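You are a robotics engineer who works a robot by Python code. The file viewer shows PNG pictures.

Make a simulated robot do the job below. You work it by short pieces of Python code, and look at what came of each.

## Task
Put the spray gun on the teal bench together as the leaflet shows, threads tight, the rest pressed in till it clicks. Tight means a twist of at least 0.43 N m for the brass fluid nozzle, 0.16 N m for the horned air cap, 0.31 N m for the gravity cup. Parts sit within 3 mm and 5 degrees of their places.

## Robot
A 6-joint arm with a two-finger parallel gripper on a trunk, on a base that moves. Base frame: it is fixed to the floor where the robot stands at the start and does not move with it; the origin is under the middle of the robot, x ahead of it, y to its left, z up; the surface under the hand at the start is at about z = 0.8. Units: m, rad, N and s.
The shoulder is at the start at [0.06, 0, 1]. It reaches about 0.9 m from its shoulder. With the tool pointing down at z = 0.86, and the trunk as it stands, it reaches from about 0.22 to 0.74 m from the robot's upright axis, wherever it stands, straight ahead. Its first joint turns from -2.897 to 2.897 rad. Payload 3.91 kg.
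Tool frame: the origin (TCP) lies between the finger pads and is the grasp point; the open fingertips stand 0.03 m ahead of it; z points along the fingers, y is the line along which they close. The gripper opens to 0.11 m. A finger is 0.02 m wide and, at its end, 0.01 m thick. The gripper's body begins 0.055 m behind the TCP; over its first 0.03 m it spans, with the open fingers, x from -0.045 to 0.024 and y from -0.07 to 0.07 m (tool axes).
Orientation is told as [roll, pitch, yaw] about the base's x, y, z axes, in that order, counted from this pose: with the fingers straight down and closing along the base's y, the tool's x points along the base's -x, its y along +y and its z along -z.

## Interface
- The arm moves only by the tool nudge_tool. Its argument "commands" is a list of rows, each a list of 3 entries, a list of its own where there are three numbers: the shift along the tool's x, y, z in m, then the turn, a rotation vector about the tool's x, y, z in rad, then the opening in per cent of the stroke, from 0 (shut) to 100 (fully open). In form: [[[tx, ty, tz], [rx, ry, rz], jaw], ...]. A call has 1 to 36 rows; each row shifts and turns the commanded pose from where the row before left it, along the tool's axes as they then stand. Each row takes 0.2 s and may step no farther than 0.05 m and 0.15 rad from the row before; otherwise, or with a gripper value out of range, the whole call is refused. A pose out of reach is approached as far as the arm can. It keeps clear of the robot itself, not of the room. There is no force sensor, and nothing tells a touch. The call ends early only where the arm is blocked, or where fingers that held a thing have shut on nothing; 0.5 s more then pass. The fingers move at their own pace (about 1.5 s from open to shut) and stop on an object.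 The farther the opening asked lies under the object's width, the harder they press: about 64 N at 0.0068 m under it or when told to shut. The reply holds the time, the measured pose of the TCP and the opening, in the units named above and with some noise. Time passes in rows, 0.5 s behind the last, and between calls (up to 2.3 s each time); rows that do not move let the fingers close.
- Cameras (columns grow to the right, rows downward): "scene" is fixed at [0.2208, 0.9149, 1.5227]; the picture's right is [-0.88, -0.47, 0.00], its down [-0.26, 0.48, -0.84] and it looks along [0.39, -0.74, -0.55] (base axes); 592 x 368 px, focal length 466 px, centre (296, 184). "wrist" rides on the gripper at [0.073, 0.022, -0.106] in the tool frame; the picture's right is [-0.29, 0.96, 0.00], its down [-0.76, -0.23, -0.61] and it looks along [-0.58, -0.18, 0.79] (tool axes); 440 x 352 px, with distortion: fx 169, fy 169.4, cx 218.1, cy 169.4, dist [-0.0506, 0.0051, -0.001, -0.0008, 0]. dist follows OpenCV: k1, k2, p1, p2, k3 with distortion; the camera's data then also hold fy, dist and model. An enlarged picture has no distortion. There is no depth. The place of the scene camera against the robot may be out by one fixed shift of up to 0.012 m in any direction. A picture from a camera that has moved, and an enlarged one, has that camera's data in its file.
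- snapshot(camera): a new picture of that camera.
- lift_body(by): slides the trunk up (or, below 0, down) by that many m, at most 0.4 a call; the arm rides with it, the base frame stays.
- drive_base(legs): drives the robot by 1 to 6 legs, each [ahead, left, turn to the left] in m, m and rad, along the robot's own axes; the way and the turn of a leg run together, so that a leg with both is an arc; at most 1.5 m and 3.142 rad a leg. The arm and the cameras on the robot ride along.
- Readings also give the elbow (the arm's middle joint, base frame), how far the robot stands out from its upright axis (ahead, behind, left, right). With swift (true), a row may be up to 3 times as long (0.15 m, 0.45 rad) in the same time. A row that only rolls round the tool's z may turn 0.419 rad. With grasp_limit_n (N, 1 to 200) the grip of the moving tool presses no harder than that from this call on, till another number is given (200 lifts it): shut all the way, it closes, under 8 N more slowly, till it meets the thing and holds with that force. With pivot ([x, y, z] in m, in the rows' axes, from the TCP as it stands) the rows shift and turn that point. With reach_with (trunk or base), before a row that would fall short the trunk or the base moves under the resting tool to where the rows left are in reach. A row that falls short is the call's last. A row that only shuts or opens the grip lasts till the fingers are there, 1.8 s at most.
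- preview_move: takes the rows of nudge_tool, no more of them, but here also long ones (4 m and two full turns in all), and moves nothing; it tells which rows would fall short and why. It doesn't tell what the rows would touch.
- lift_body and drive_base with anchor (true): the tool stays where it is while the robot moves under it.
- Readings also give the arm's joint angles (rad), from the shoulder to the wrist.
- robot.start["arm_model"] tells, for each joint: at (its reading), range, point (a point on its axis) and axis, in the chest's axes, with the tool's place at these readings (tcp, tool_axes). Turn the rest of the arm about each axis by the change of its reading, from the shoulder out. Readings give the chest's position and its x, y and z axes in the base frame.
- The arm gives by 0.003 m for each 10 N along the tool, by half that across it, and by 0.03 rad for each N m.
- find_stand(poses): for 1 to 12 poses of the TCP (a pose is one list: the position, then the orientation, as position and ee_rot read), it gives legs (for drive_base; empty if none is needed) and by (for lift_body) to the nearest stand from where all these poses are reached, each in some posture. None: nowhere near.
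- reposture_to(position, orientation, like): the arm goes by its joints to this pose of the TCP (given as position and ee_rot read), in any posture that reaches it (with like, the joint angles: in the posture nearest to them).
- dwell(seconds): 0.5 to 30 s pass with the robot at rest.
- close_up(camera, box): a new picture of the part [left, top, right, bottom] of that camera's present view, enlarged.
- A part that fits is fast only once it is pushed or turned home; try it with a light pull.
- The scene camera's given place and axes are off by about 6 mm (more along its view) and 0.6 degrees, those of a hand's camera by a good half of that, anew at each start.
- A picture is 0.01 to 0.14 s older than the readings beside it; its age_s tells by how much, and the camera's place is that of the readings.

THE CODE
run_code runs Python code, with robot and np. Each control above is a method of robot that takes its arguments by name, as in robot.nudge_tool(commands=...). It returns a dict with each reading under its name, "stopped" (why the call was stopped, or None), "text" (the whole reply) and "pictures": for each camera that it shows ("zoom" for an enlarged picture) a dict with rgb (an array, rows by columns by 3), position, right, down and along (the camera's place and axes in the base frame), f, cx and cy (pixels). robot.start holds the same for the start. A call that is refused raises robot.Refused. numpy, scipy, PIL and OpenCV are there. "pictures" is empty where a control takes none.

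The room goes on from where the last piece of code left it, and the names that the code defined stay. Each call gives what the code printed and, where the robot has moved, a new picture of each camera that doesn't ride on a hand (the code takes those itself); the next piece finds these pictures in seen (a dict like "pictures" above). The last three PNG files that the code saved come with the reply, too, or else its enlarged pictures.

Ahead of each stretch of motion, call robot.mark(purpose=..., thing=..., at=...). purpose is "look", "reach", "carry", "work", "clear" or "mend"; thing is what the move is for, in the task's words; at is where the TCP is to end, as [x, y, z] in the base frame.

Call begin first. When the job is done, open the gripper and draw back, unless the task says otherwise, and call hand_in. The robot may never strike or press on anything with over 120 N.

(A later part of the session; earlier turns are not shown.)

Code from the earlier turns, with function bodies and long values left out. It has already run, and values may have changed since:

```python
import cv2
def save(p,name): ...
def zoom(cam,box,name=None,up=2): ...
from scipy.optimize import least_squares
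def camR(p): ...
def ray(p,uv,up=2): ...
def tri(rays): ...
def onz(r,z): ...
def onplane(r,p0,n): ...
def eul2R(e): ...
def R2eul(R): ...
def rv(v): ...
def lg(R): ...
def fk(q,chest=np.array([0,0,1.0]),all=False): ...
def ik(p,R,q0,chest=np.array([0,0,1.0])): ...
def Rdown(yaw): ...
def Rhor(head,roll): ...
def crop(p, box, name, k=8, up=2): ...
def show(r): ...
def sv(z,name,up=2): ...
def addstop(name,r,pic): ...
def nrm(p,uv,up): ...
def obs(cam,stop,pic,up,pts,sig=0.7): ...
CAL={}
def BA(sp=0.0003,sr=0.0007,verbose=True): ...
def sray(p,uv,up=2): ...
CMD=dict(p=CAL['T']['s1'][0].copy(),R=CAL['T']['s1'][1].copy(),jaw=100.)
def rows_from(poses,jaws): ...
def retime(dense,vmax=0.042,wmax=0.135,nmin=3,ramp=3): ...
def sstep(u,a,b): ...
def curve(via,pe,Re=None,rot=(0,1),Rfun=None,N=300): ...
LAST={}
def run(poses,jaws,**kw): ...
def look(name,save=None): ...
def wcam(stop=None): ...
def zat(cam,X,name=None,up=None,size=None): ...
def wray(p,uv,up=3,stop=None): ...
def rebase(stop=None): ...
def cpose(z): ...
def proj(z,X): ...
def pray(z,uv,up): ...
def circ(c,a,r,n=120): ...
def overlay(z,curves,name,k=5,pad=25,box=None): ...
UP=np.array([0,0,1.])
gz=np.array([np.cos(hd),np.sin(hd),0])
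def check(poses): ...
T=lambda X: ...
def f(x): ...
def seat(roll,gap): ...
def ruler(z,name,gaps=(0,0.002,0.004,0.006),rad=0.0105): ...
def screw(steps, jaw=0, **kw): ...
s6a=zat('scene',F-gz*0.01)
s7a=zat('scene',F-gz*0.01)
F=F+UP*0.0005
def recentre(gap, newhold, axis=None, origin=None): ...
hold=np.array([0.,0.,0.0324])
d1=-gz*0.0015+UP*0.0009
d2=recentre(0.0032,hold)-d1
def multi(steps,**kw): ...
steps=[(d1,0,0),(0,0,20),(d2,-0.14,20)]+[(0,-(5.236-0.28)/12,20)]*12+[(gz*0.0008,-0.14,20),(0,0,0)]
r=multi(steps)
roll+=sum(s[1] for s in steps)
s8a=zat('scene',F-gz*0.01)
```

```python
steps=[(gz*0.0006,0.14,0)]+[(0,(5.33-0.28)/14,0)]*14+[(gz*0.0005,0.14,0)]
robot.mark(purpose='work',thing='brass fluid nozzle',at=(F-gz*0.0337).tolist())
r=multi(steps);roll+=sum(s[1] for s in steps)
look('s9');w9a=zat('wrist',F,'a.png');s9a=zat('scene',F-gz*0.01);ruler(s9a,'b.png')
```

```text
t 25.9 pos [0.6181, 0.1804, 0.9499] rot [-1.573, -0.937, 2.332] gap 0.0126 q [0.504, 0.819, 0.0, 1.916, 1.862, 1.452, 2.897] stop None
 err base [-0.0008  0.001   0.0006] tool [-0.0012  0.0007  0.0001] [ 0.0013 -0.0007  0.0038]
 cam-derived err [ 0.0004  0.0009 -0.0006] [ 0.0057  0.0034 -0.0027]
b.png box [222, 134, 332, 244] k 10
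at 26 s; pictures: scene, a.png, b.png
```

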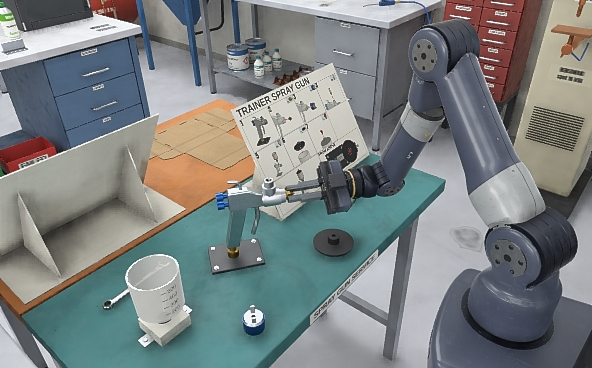

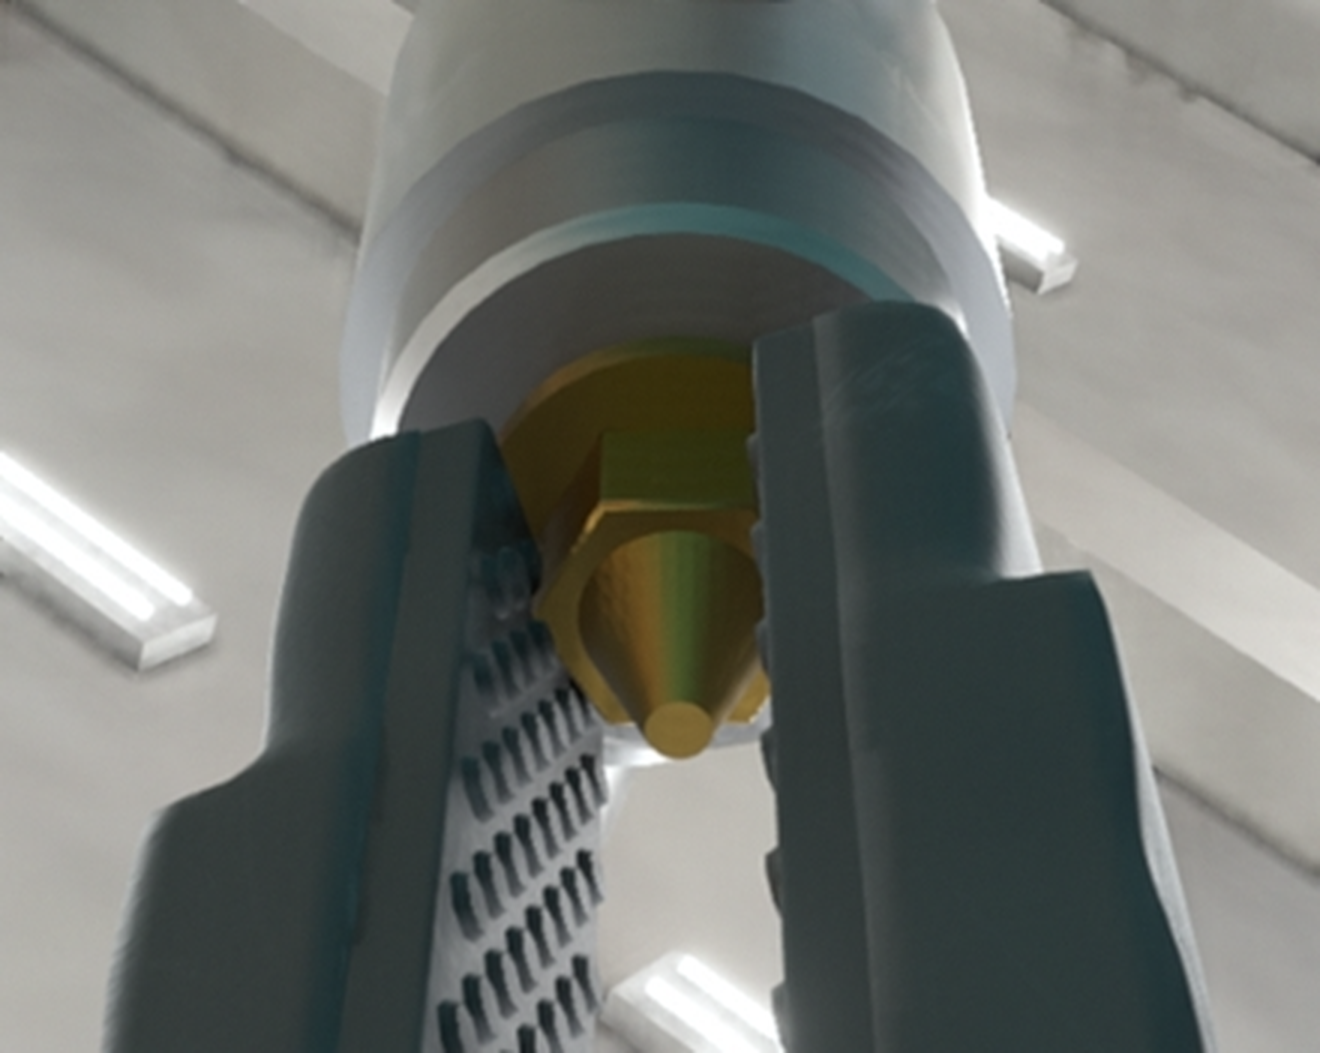

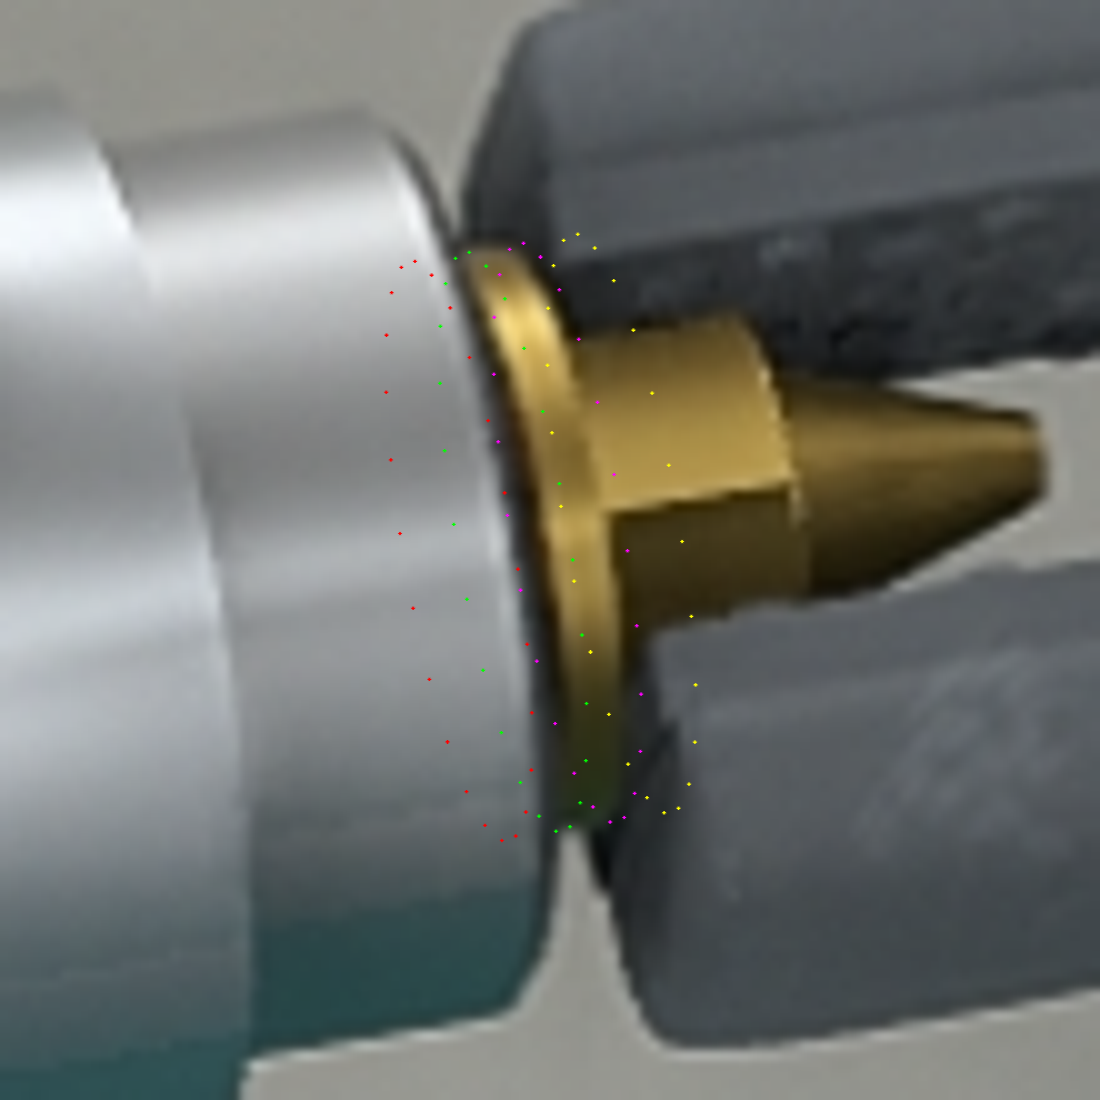

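```python
def regrip(back,open_,axis,off=0.001,fwd=0.001,n=13,jaw=0,lat=np.zeros(3)):
    return [(0,0,open_),(-axis*off+lat,-0.14,open_)]+[(0,-(back-0.28)/n,open_)]*n+[(0,-0.14,open_),(axis*fwd,0,open_),(0,0,open_),(0,0,jaw)]
steps=regrip(5.472,20,gz)
r=multi(steps);roll+=sum(s[1] for s in steps)
look('s10');w10a=zat('wrist',F,'a.png')
```

```text
t 30.3 pos [0.6198, 0.179, 0.9497] rot [1.578, -1.397, -0.821] gap 0.0114 q [0.503, 0.82, 0.0, 1.916, 1.862, 1.45, -2.583] stop None
 err base [ 0.0009 -0.0004  0.0004] tool [-0.0006 -0.0008  0.0003] [ 0.0029 -0.0018  0.0002]
 cam-derived err [ 0.0008  0.0003 -0.0014] [ 0.0004 -0.0019 -0.002 ]
at 30 s; pictures: scene, a.png
```

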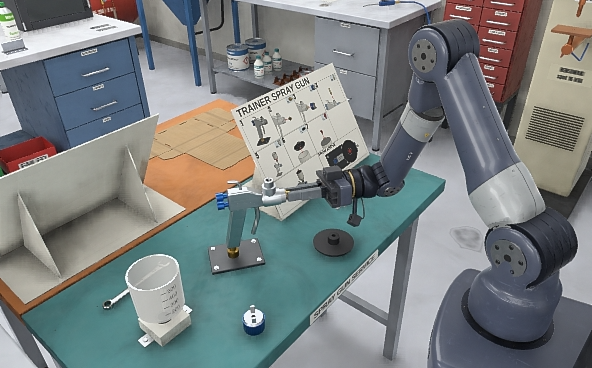

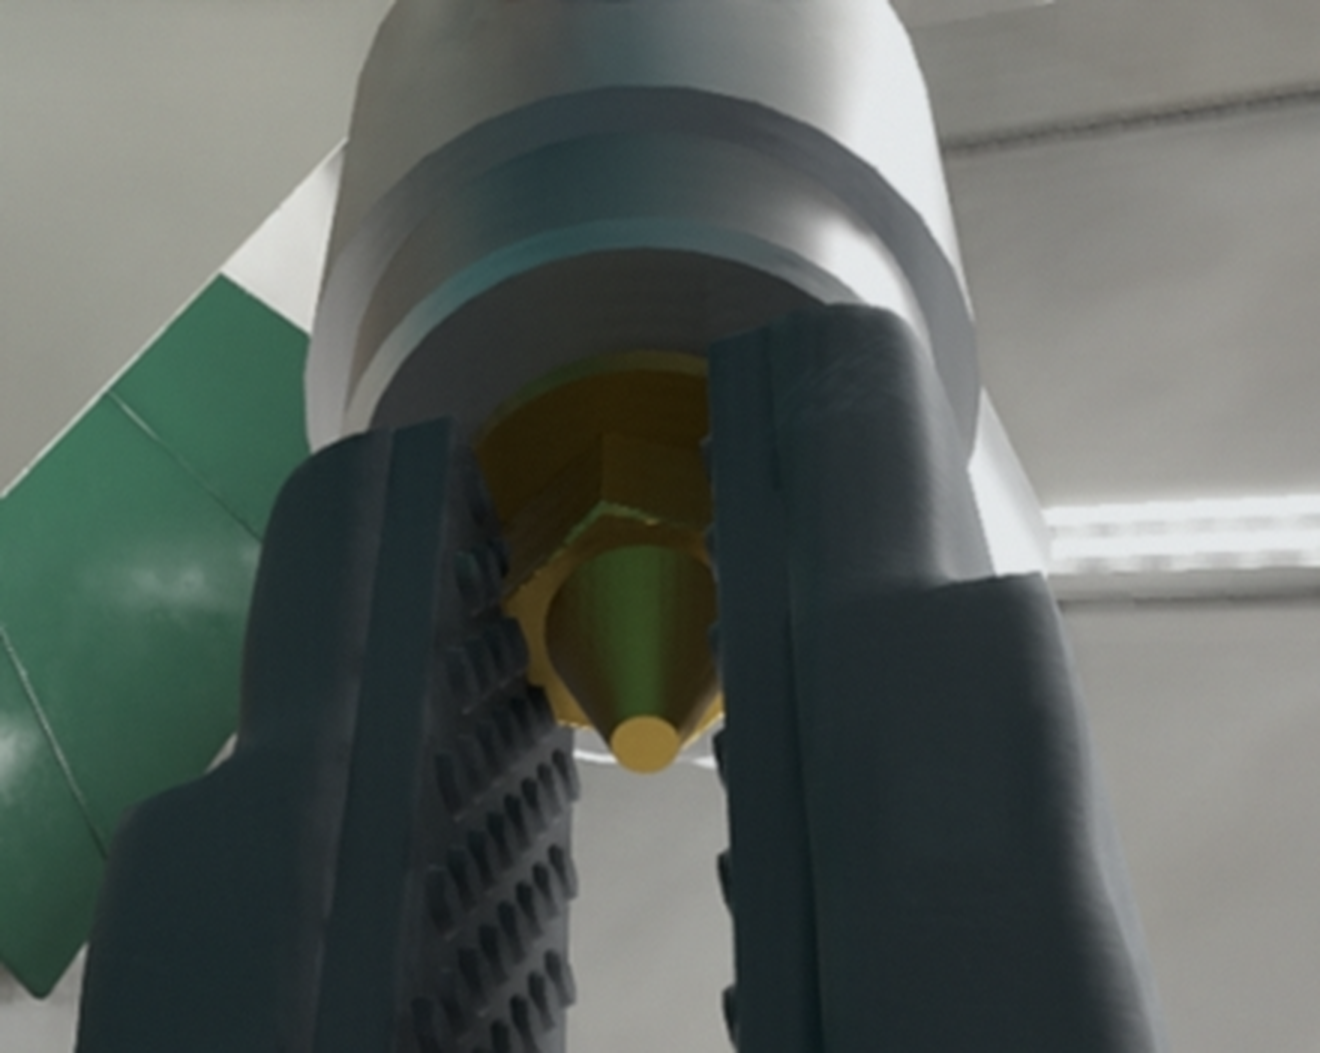

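```python
hold=np.array([-0.0007,0.0001,0.0324])
d=recentre(0.0008,hold);print(d)
steps=[(d,0.14,0)]+[(0,(5.5-0.28)/15,0)]*15+[(gz*0.0004,0.14,0)]
robot.mark(purpose='work',thing='brass fluid nozzle',at=(F-gz*0.0329).tolist())
r=multi(steps);roll+=sum(s[1] for s in steps)
look('s11');w11a=zat('wrist',F,'a.png');s11a=zat('scene',F-gz*0.01);ruler(s11a,'b.png')
```

```text
[ 0.0003  0.0004 -0.0007]
t 34.1 pos [0.62, 0.1803, 0.9487] rot [-1.572, -0.968, 2.327] gap 0.0114 q [0.499, 0.82, 0.0, 1.915, 1.866, 1.447, 2.927] stop None
 err base [ 0.0001  0.0006 -0.0001] tool [-0.0002  0.0004  0.0005] [0.0044 0.0022 0.0068]
 cam-derived err [-0.0005  0.0001 -0.0002] [ 0.006   0.006  -0.0054]
b.png box [222, 134, 332, 244] k 10
at 34 s; pictures: scene, a.png, b.png
```

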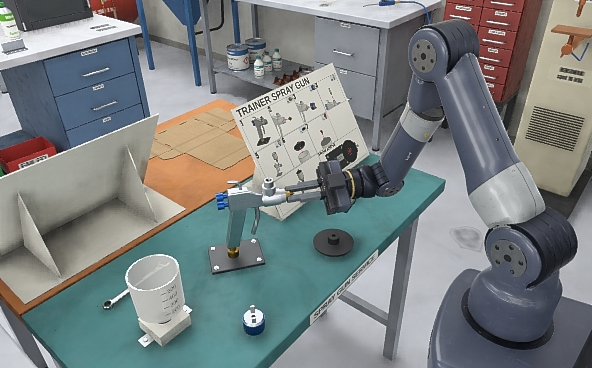

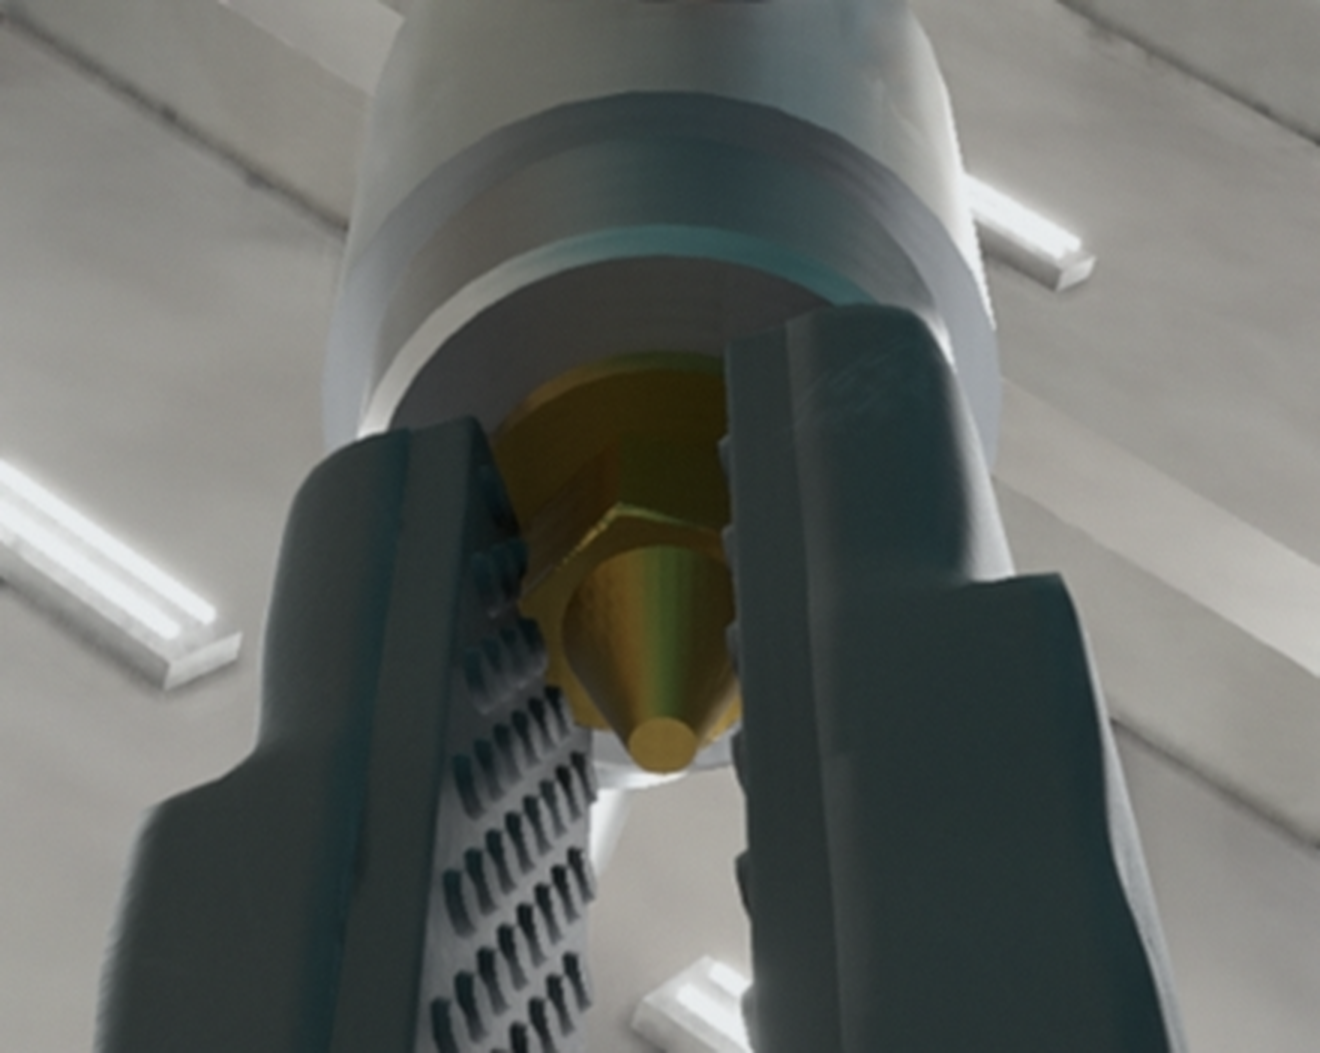

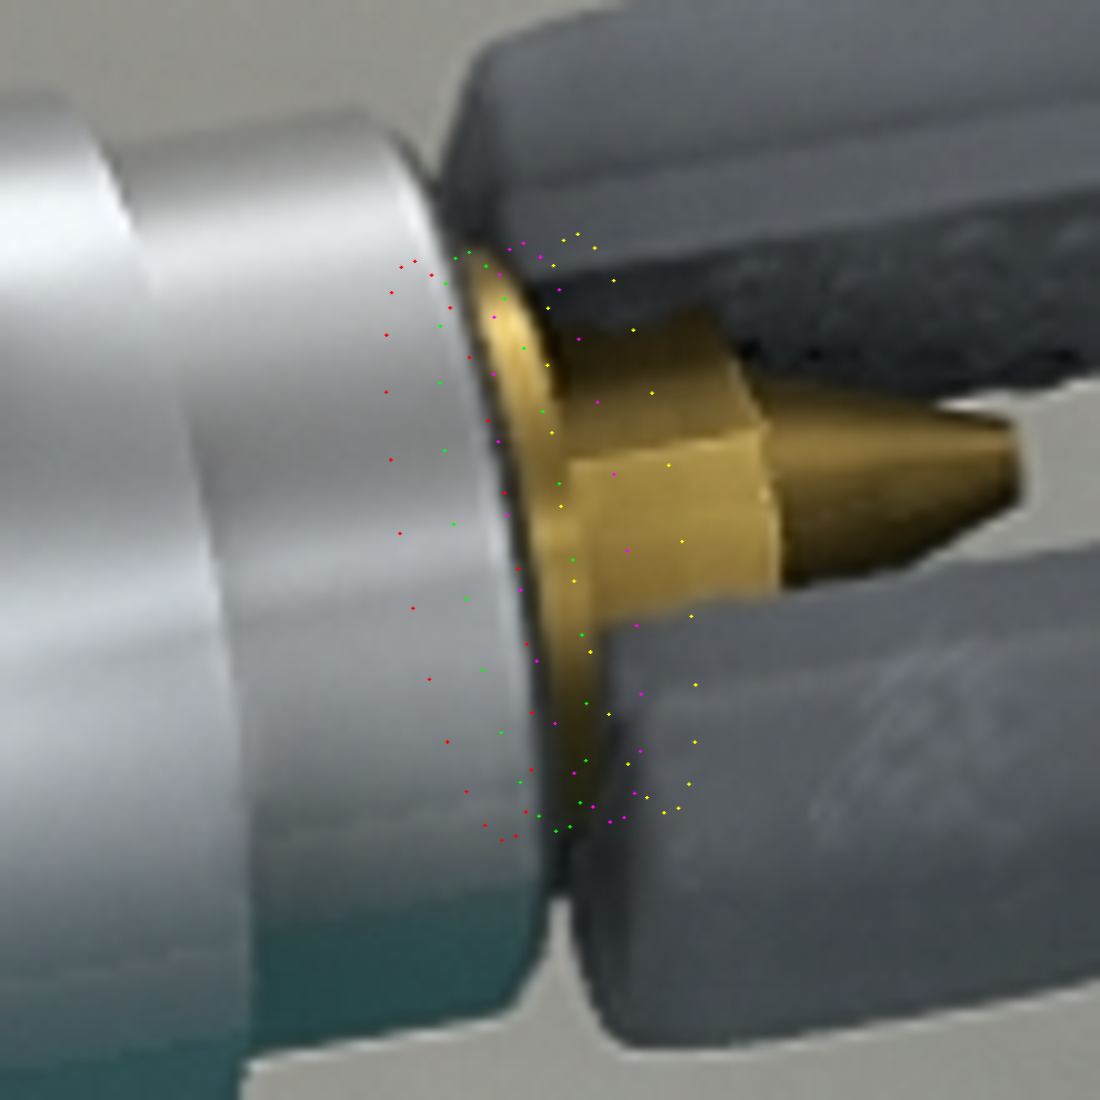

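```python
hold=np.array([0.,0.,0.0324])
lat=recentre(0.0004,hold)+UP*0.0004;print(lat)
steps=regrip(5.236,20,gz,n=12,lat=lat)+[(gz*0.0003,0.14,0)]+[(0,0.33,0)]*7+[(0,0.2,0),(0,0.1,0)]
robot.mark(purpose='work',thing='brass fluid nozzle',at=(F-gz*0.0324).tolist())
r=multi(steps);roll+=sum(s[1] for s in steps)
look('s12');w12a=zat('wrist',F,'a.png');s12a=zat('scene',F-gz*0.01);ruler(s12a,'b.png')
print('J7 - roll',r['joint angles'][6]-roll)
```

```text
[-0.0003  0.0003  0.0009]
t 40.5 pos [0.621, 0.1806, 0.9505] rot [-1.765, 1.536, 2.136] gap 0.0114 q [0.499, 0.819, 0.0, 1.915, 1.866, 1.454, 0.422] stop None
 err base [0.0012 0.0004 0.0008] tool [0.0008 0.0005 0.0011] [-0.0005  0.0067 -0.0119]
 cam-derived err [0.0003 0.0005 0.0009] [-0.0031 -0.0126 -0.001 ]
b.png box [222, 134, 332, 244] k 10
J7 - roll -2.7656000000000005
at 40 s; pictures: scene, a.png, b.png
```

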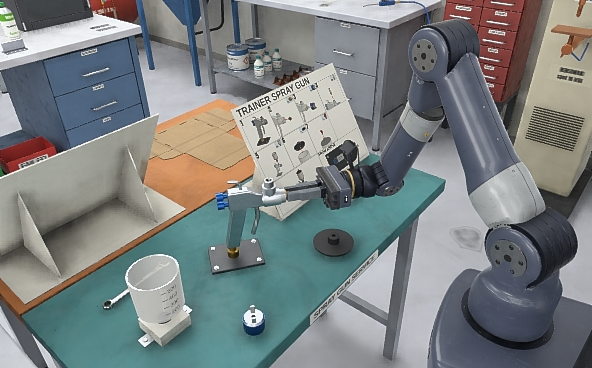

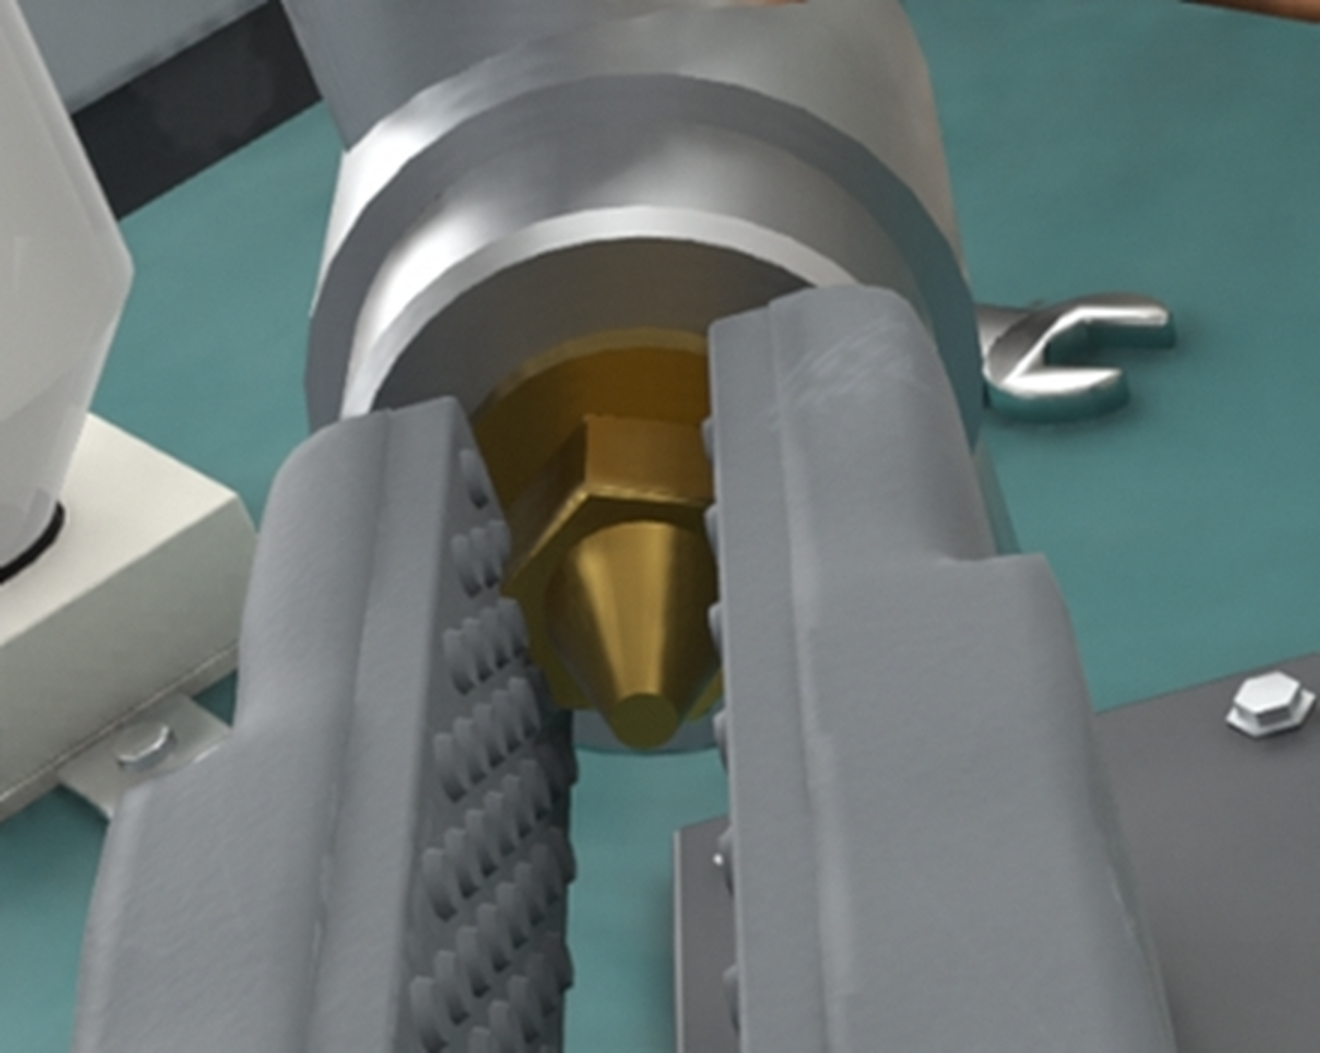

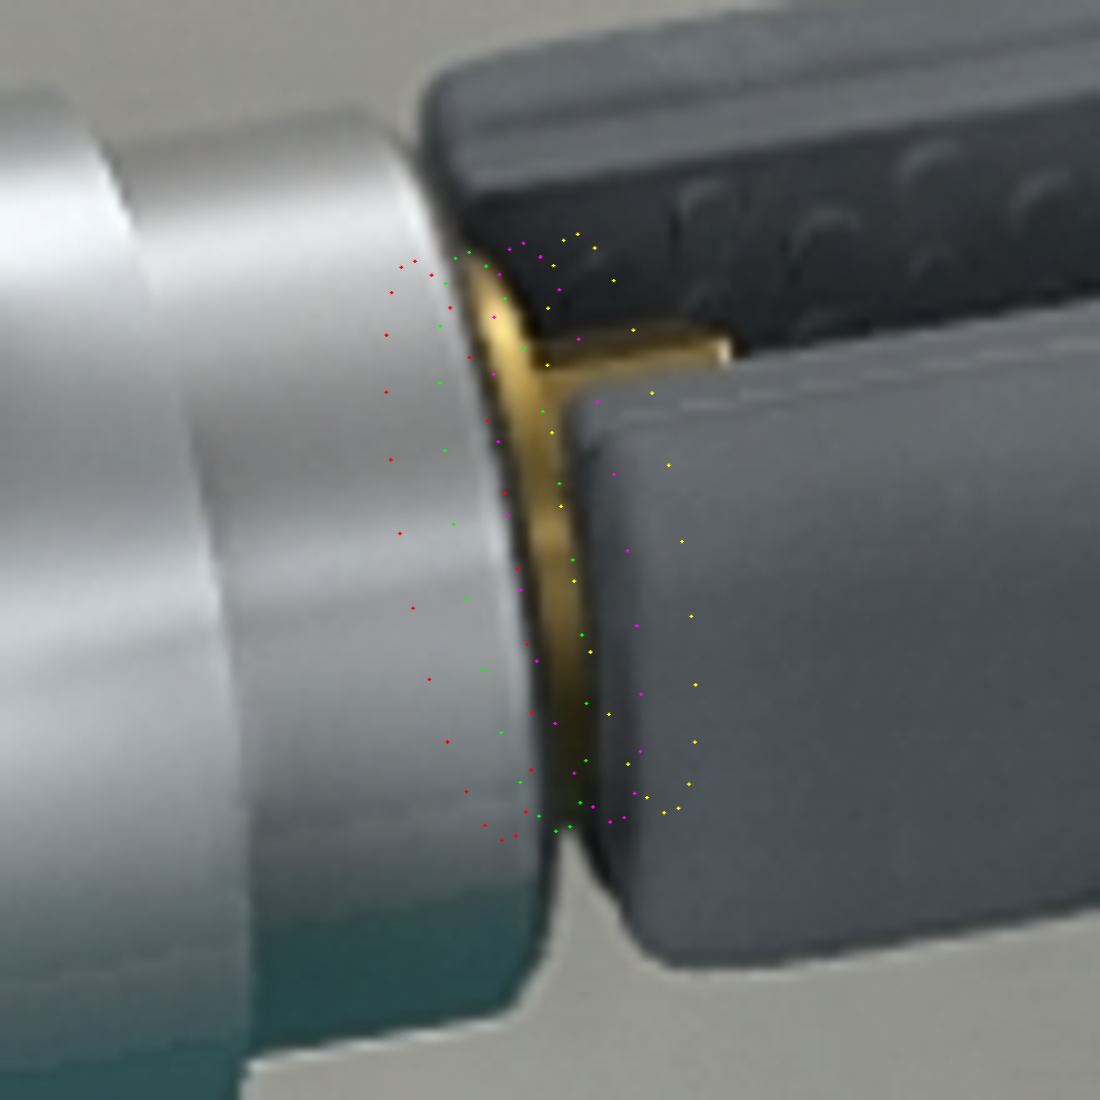

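```python
steps=[(0,0.06,0)]*3
r=multi(steps);roll+=sum(s[1] for s in steps)
look('s13');w13a=zat('wrist',F,'a.png');s13a=zat('scene',F-gz*0.01);ruler(s13a,'b.png')
print('J7 - roll',r['joint angles'][6]-roll)
```

```text
t 41.4 pos [0.621, 0.1808, 0.9503] rot [-1.583, 1.355, 2.316] gap 0.0122 q [0.497, 0.817, 0.0, 1.918, 1.868, 1.447, 0.602] stop None
 err base [0.0012 0.0006 0.0006] tool [0.0007 0.0003 0.0013] [-0.0023  0.0032 -0.0102]
 cam-derived err [ 0.0007  0.0022 -0.0002] [-0.0052 -0.0091 -0.005 ]
b.png box [222, 134, 332, 244] k 10
J7 - roll -2.765600000000001
at 41 s; pictures: scene, a.png, b.png
```

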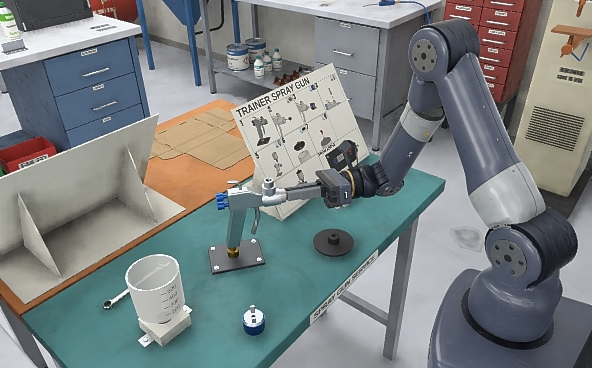

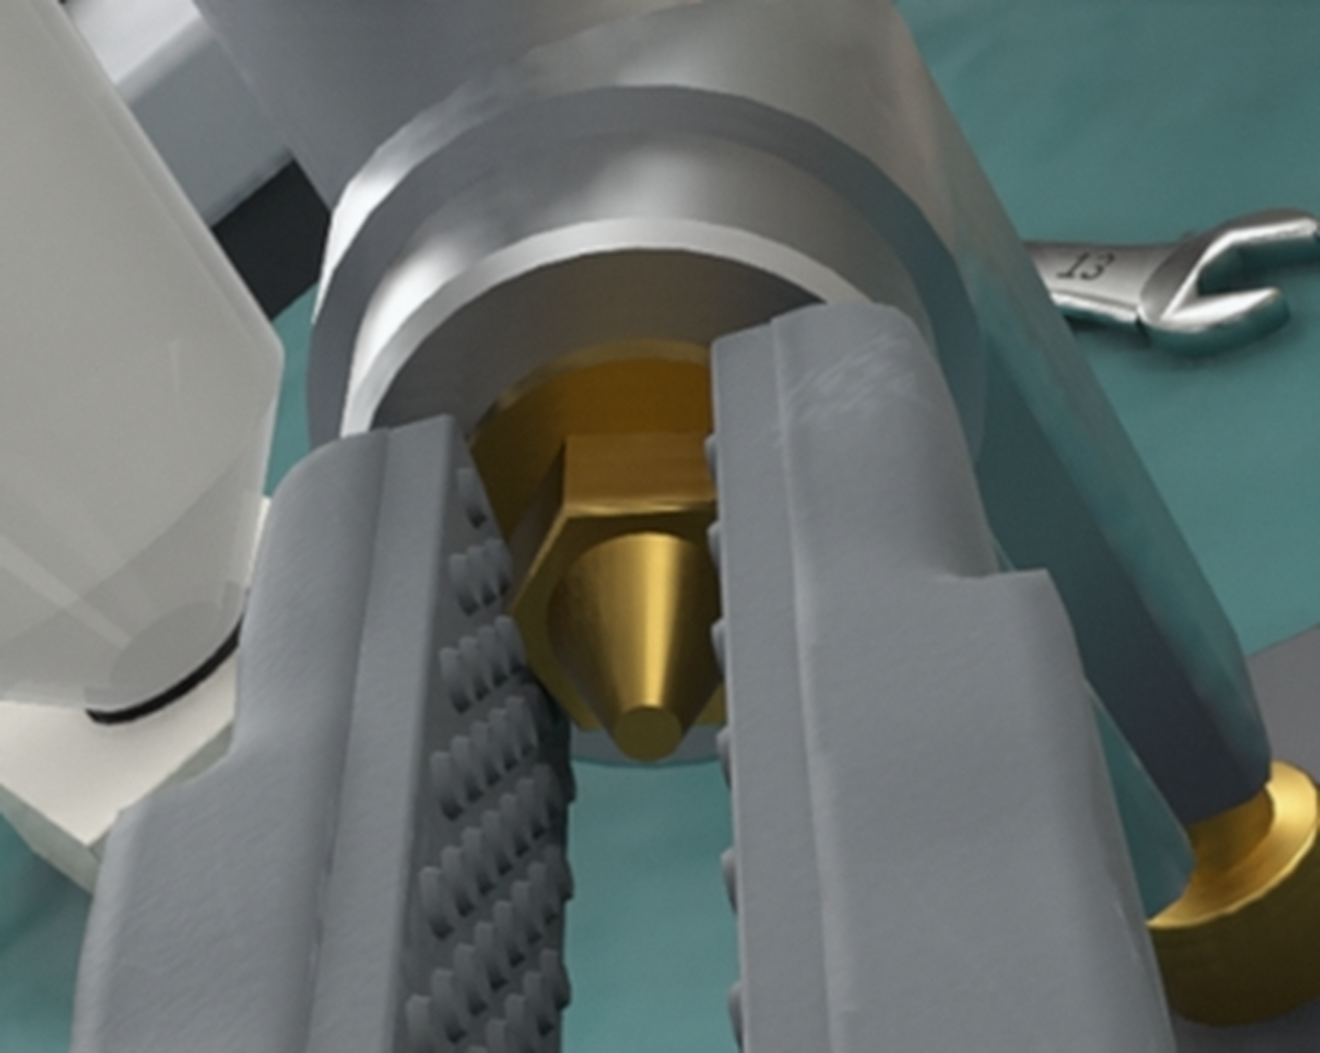

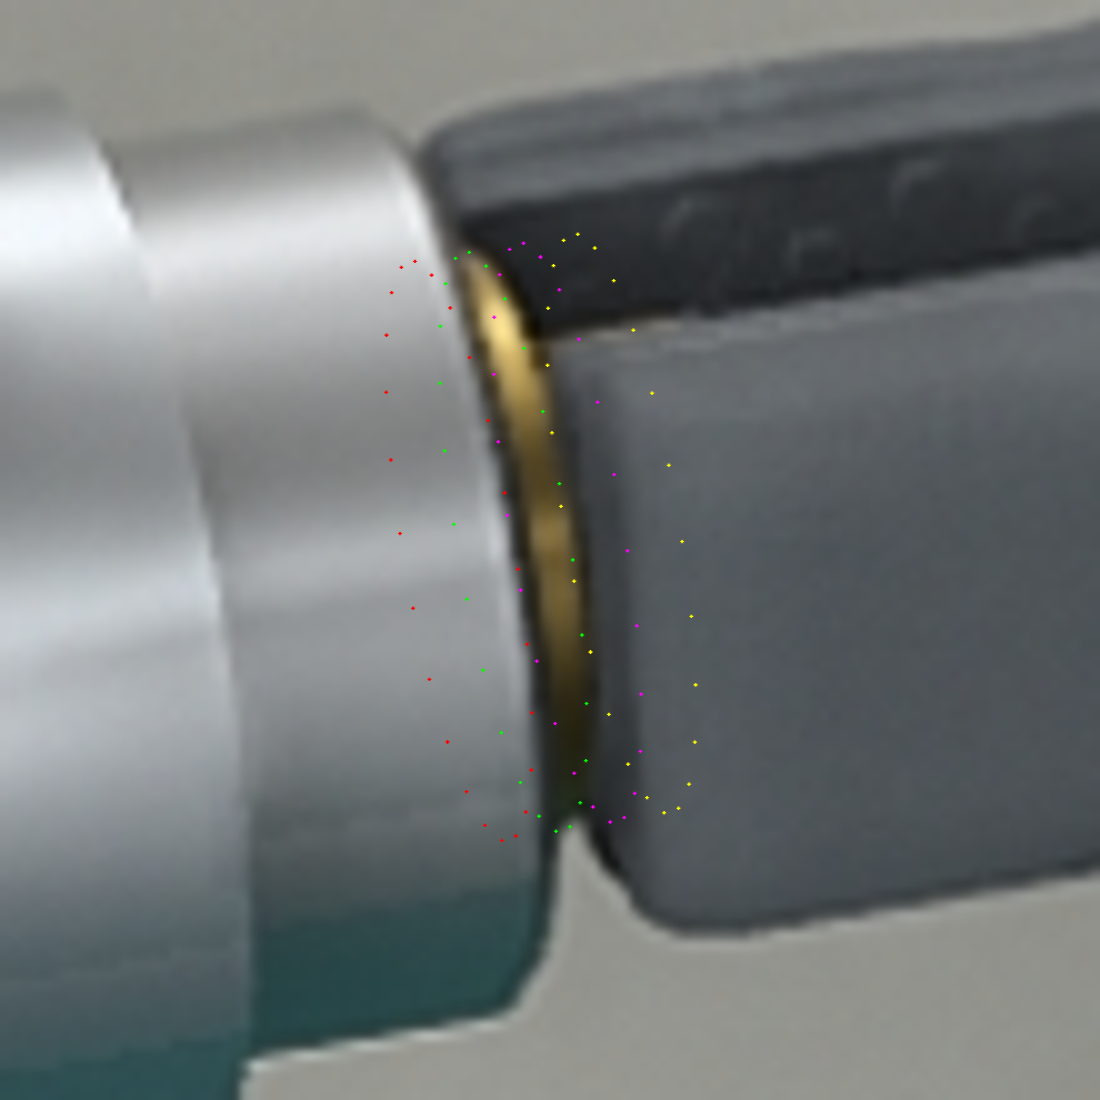

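```python
w13b=zat('wrist',F,'a.png');print(w13a['cx'],w13a['cy'],w13b['cx'],w13b['cy'],w13a['position'],w13b['position'])
def gray(z): return cv2.cvtColor(np.asarray(z['rgb']),cv2.COLOR_RGB2GRAY).astype(np.float32)
def track(za,zb,uv,h=22,s=25):
    A,B=gray(za),gray(zb);u,v=int(uv[0]),int(uv[1])
    T=A[v-h:v+h,u-h:u+h];x0,y0=max(0,u-h-s),max(0,v-h-s);m=cv2.matchTemplate(B[y0:v+h+s,x0:u+h+s],T,cv2.TM_CCOEFF_NORMED)
    j,i=np.unravel_index(m.argmax(),m.shape)
    sub=lambda a,b,c:0.5*(a-c)/(a-2*b+c)
    du=sub(*m[j,i-1:i+2]) if 0<i<m.shape[1]-1 else 0;dv=sub(*m[j-1:j+2,i]) if 0<j<m.shape[0]-1 else 0
    return np.array([x0+i+du+h-u-(zb['cx']-za['cx']),y0+j+dv+h-v-(zb['cy']-za['cy'])]),m.max()
for uv in ((375,92),(45,232),(217,243)): print(track(w13a,w13b,uv))
w13full=robot.snapshot(camera='wrist')['pictures']['wrist'];sv(w13full,'b.png')
w13c=zoom('wrist',[230,60,304,119],'c.png',3);w13d=zoom('wrist',[130,60,204,119])
s13b=zat('scene',CMD['p']-gz*0.07)
```

```text
208.3 317.0 208.3 317.0 [0.5689 0.0827 1.0155] [0.5689 0.0827 1.0155]
(array([-0.0139,  0.0044]), np.float32(0.99976))
(array([-0.0098,  0.0045]), np.float32(0.9996795))
(array([-0.0075, -0.0085]), np.float32(0.9994606))
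at 41 s; pictures: a.png, b.png, c.png
```

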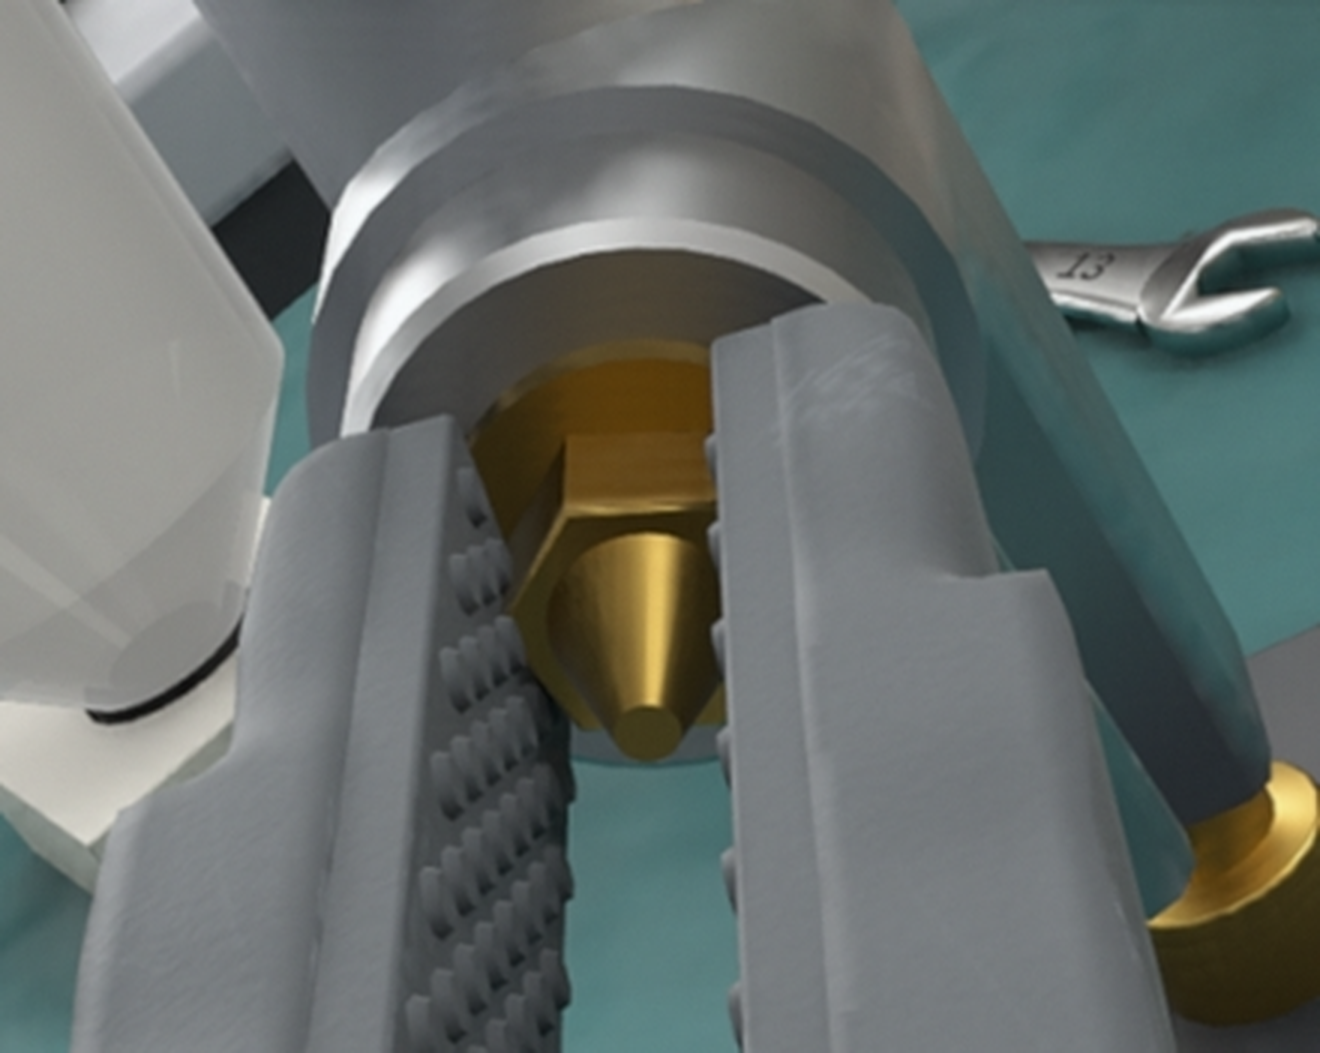

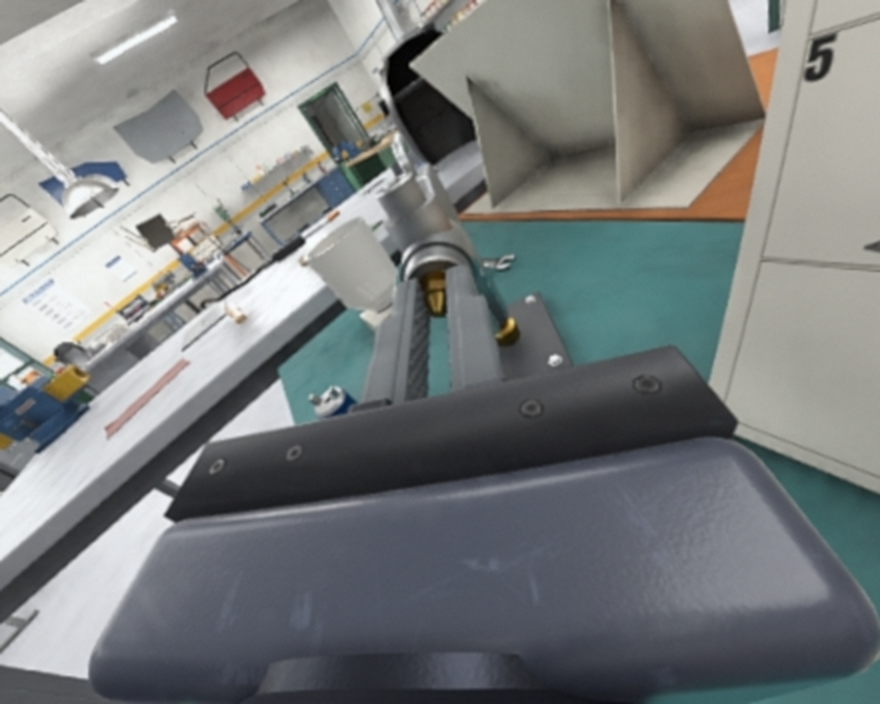

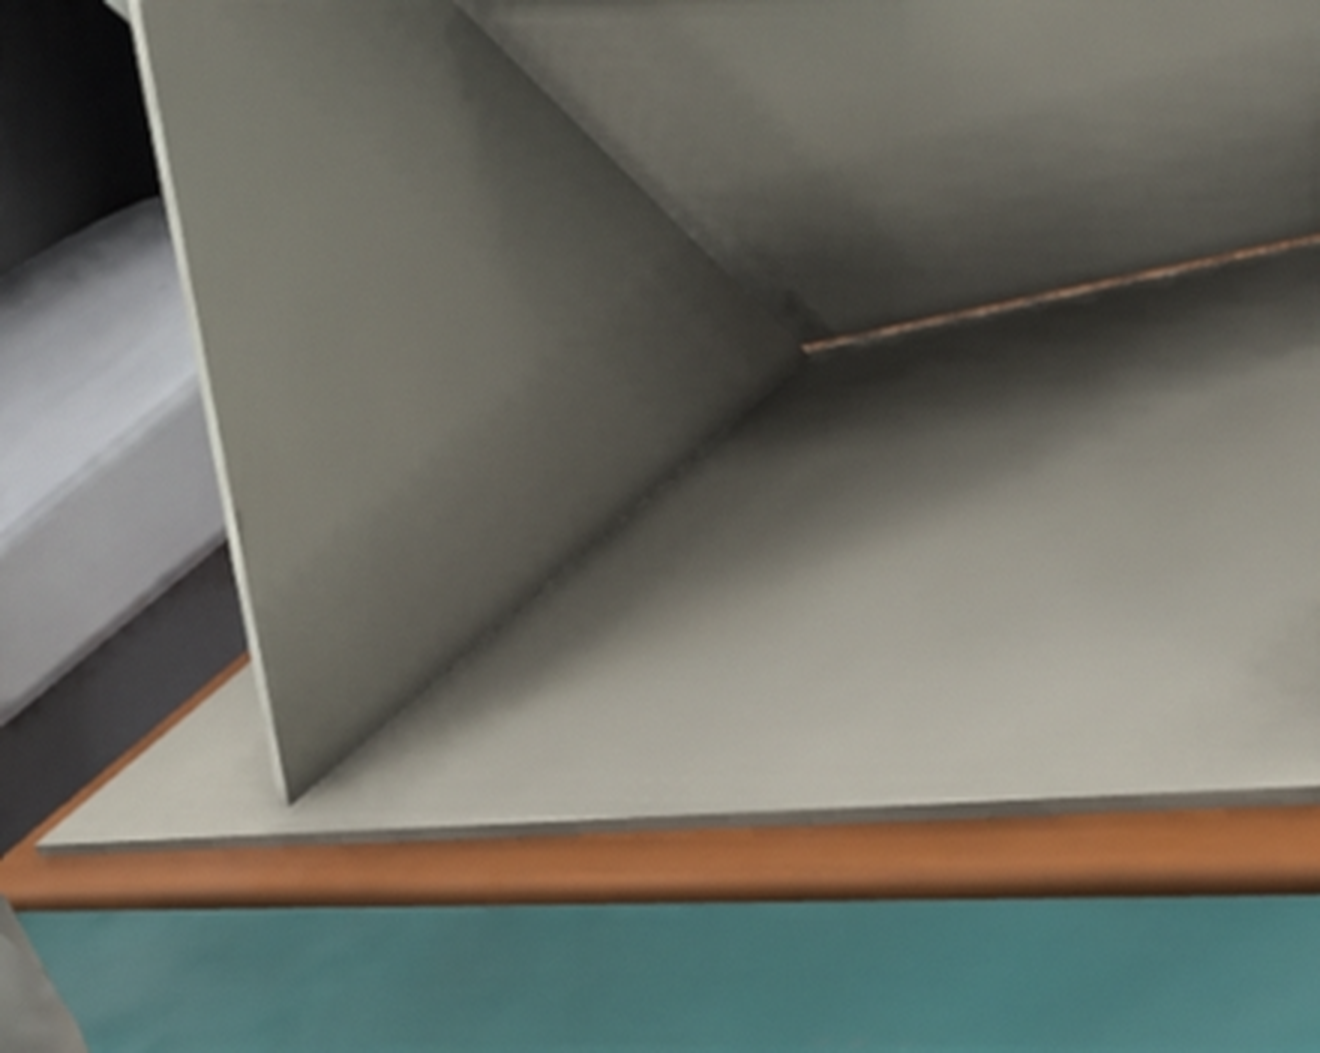

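```python
BX=[[130,40,204,99],[40,90,114,149],[50,20,124,79],[0,125,74,184]]
def bgshots(B): return [zoom('wrist',b) for b in B]
def springback(A,B):
    va,vb=[],[]
    for za,zb in zip(A,B):
        ga,gb=gray(za).astype(np.uint8),gray(zb).astype(np.uint8)
        pts=cv2.goodFeaturesToTrack(ga,60,0.05,10)
        if pts is None: continue
        p2,st,er=cv2.calcOpticalFlowPyrLK(ga,gb,pts,None,winSize=(25,25),maxLevel=4)
        for a,b,s in zip(pts[:,0],p2[:,0],st[:,0]):
            if s: va.append(CAL['MR']@np.r_[nrm(za,a,1),1]);vb.append(CAL['MR']@np.r_[nrm(zb,b,1),1])
    va=np.array(va);vb=np.array(vb);va/=np.linalg.norm(va,axis=1)[:,None];vb/=np.linalg.norm(vb,axis=1)[:,None]
    s=least_squares(lambda x:(vb@rv(x).T-va).ravel(),np.zeros(3),loss='cauchy',f_scale=0.0003)
    return s.x,len(va),np.median(np.abs(s.fun))
A=bgshots(BX)
robot.mark(purpose='clear',thing='brass fluid nozzle',at=CMD['p'].tolist())
r=multi([(0,0,25)])
look('s14');B=bgshots(BX);print('spring',springback(A,B),'J7 - roll',r['joint angles'][6]-roll)
w14a=zat('wrist',F,'a.png');s14a=zat('scene',F-gz*0.01);ruler(s14a,'b.png')
```

```text
t 42.0 pos [0.6206, 0.182, 0.9511] rot [-1.598, 1.338, 2.303] gap 0.0274 q [0.496, 0.817, 0.0, 1.918, 1.871, 1.45, 0.618] stop None
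 err base [0.0008 0.0018 0.0014] tool [ 0.0012 -0.001   0.0018] [0.     0.0064 0.0067]
 cam-derived err [0.0002 0.0034 0.0016] [ 0.0116  0.0008 -0.0023]
spring (array([0.0001, 0.0031, 0.0181]), 194, np.float64(7.0313411421212e-05)) J7 - roll -2.749600000000001
b.png box [222, 134, 332, 244] k 10
at 42 s; pictures: scene, a.png, b.png
```

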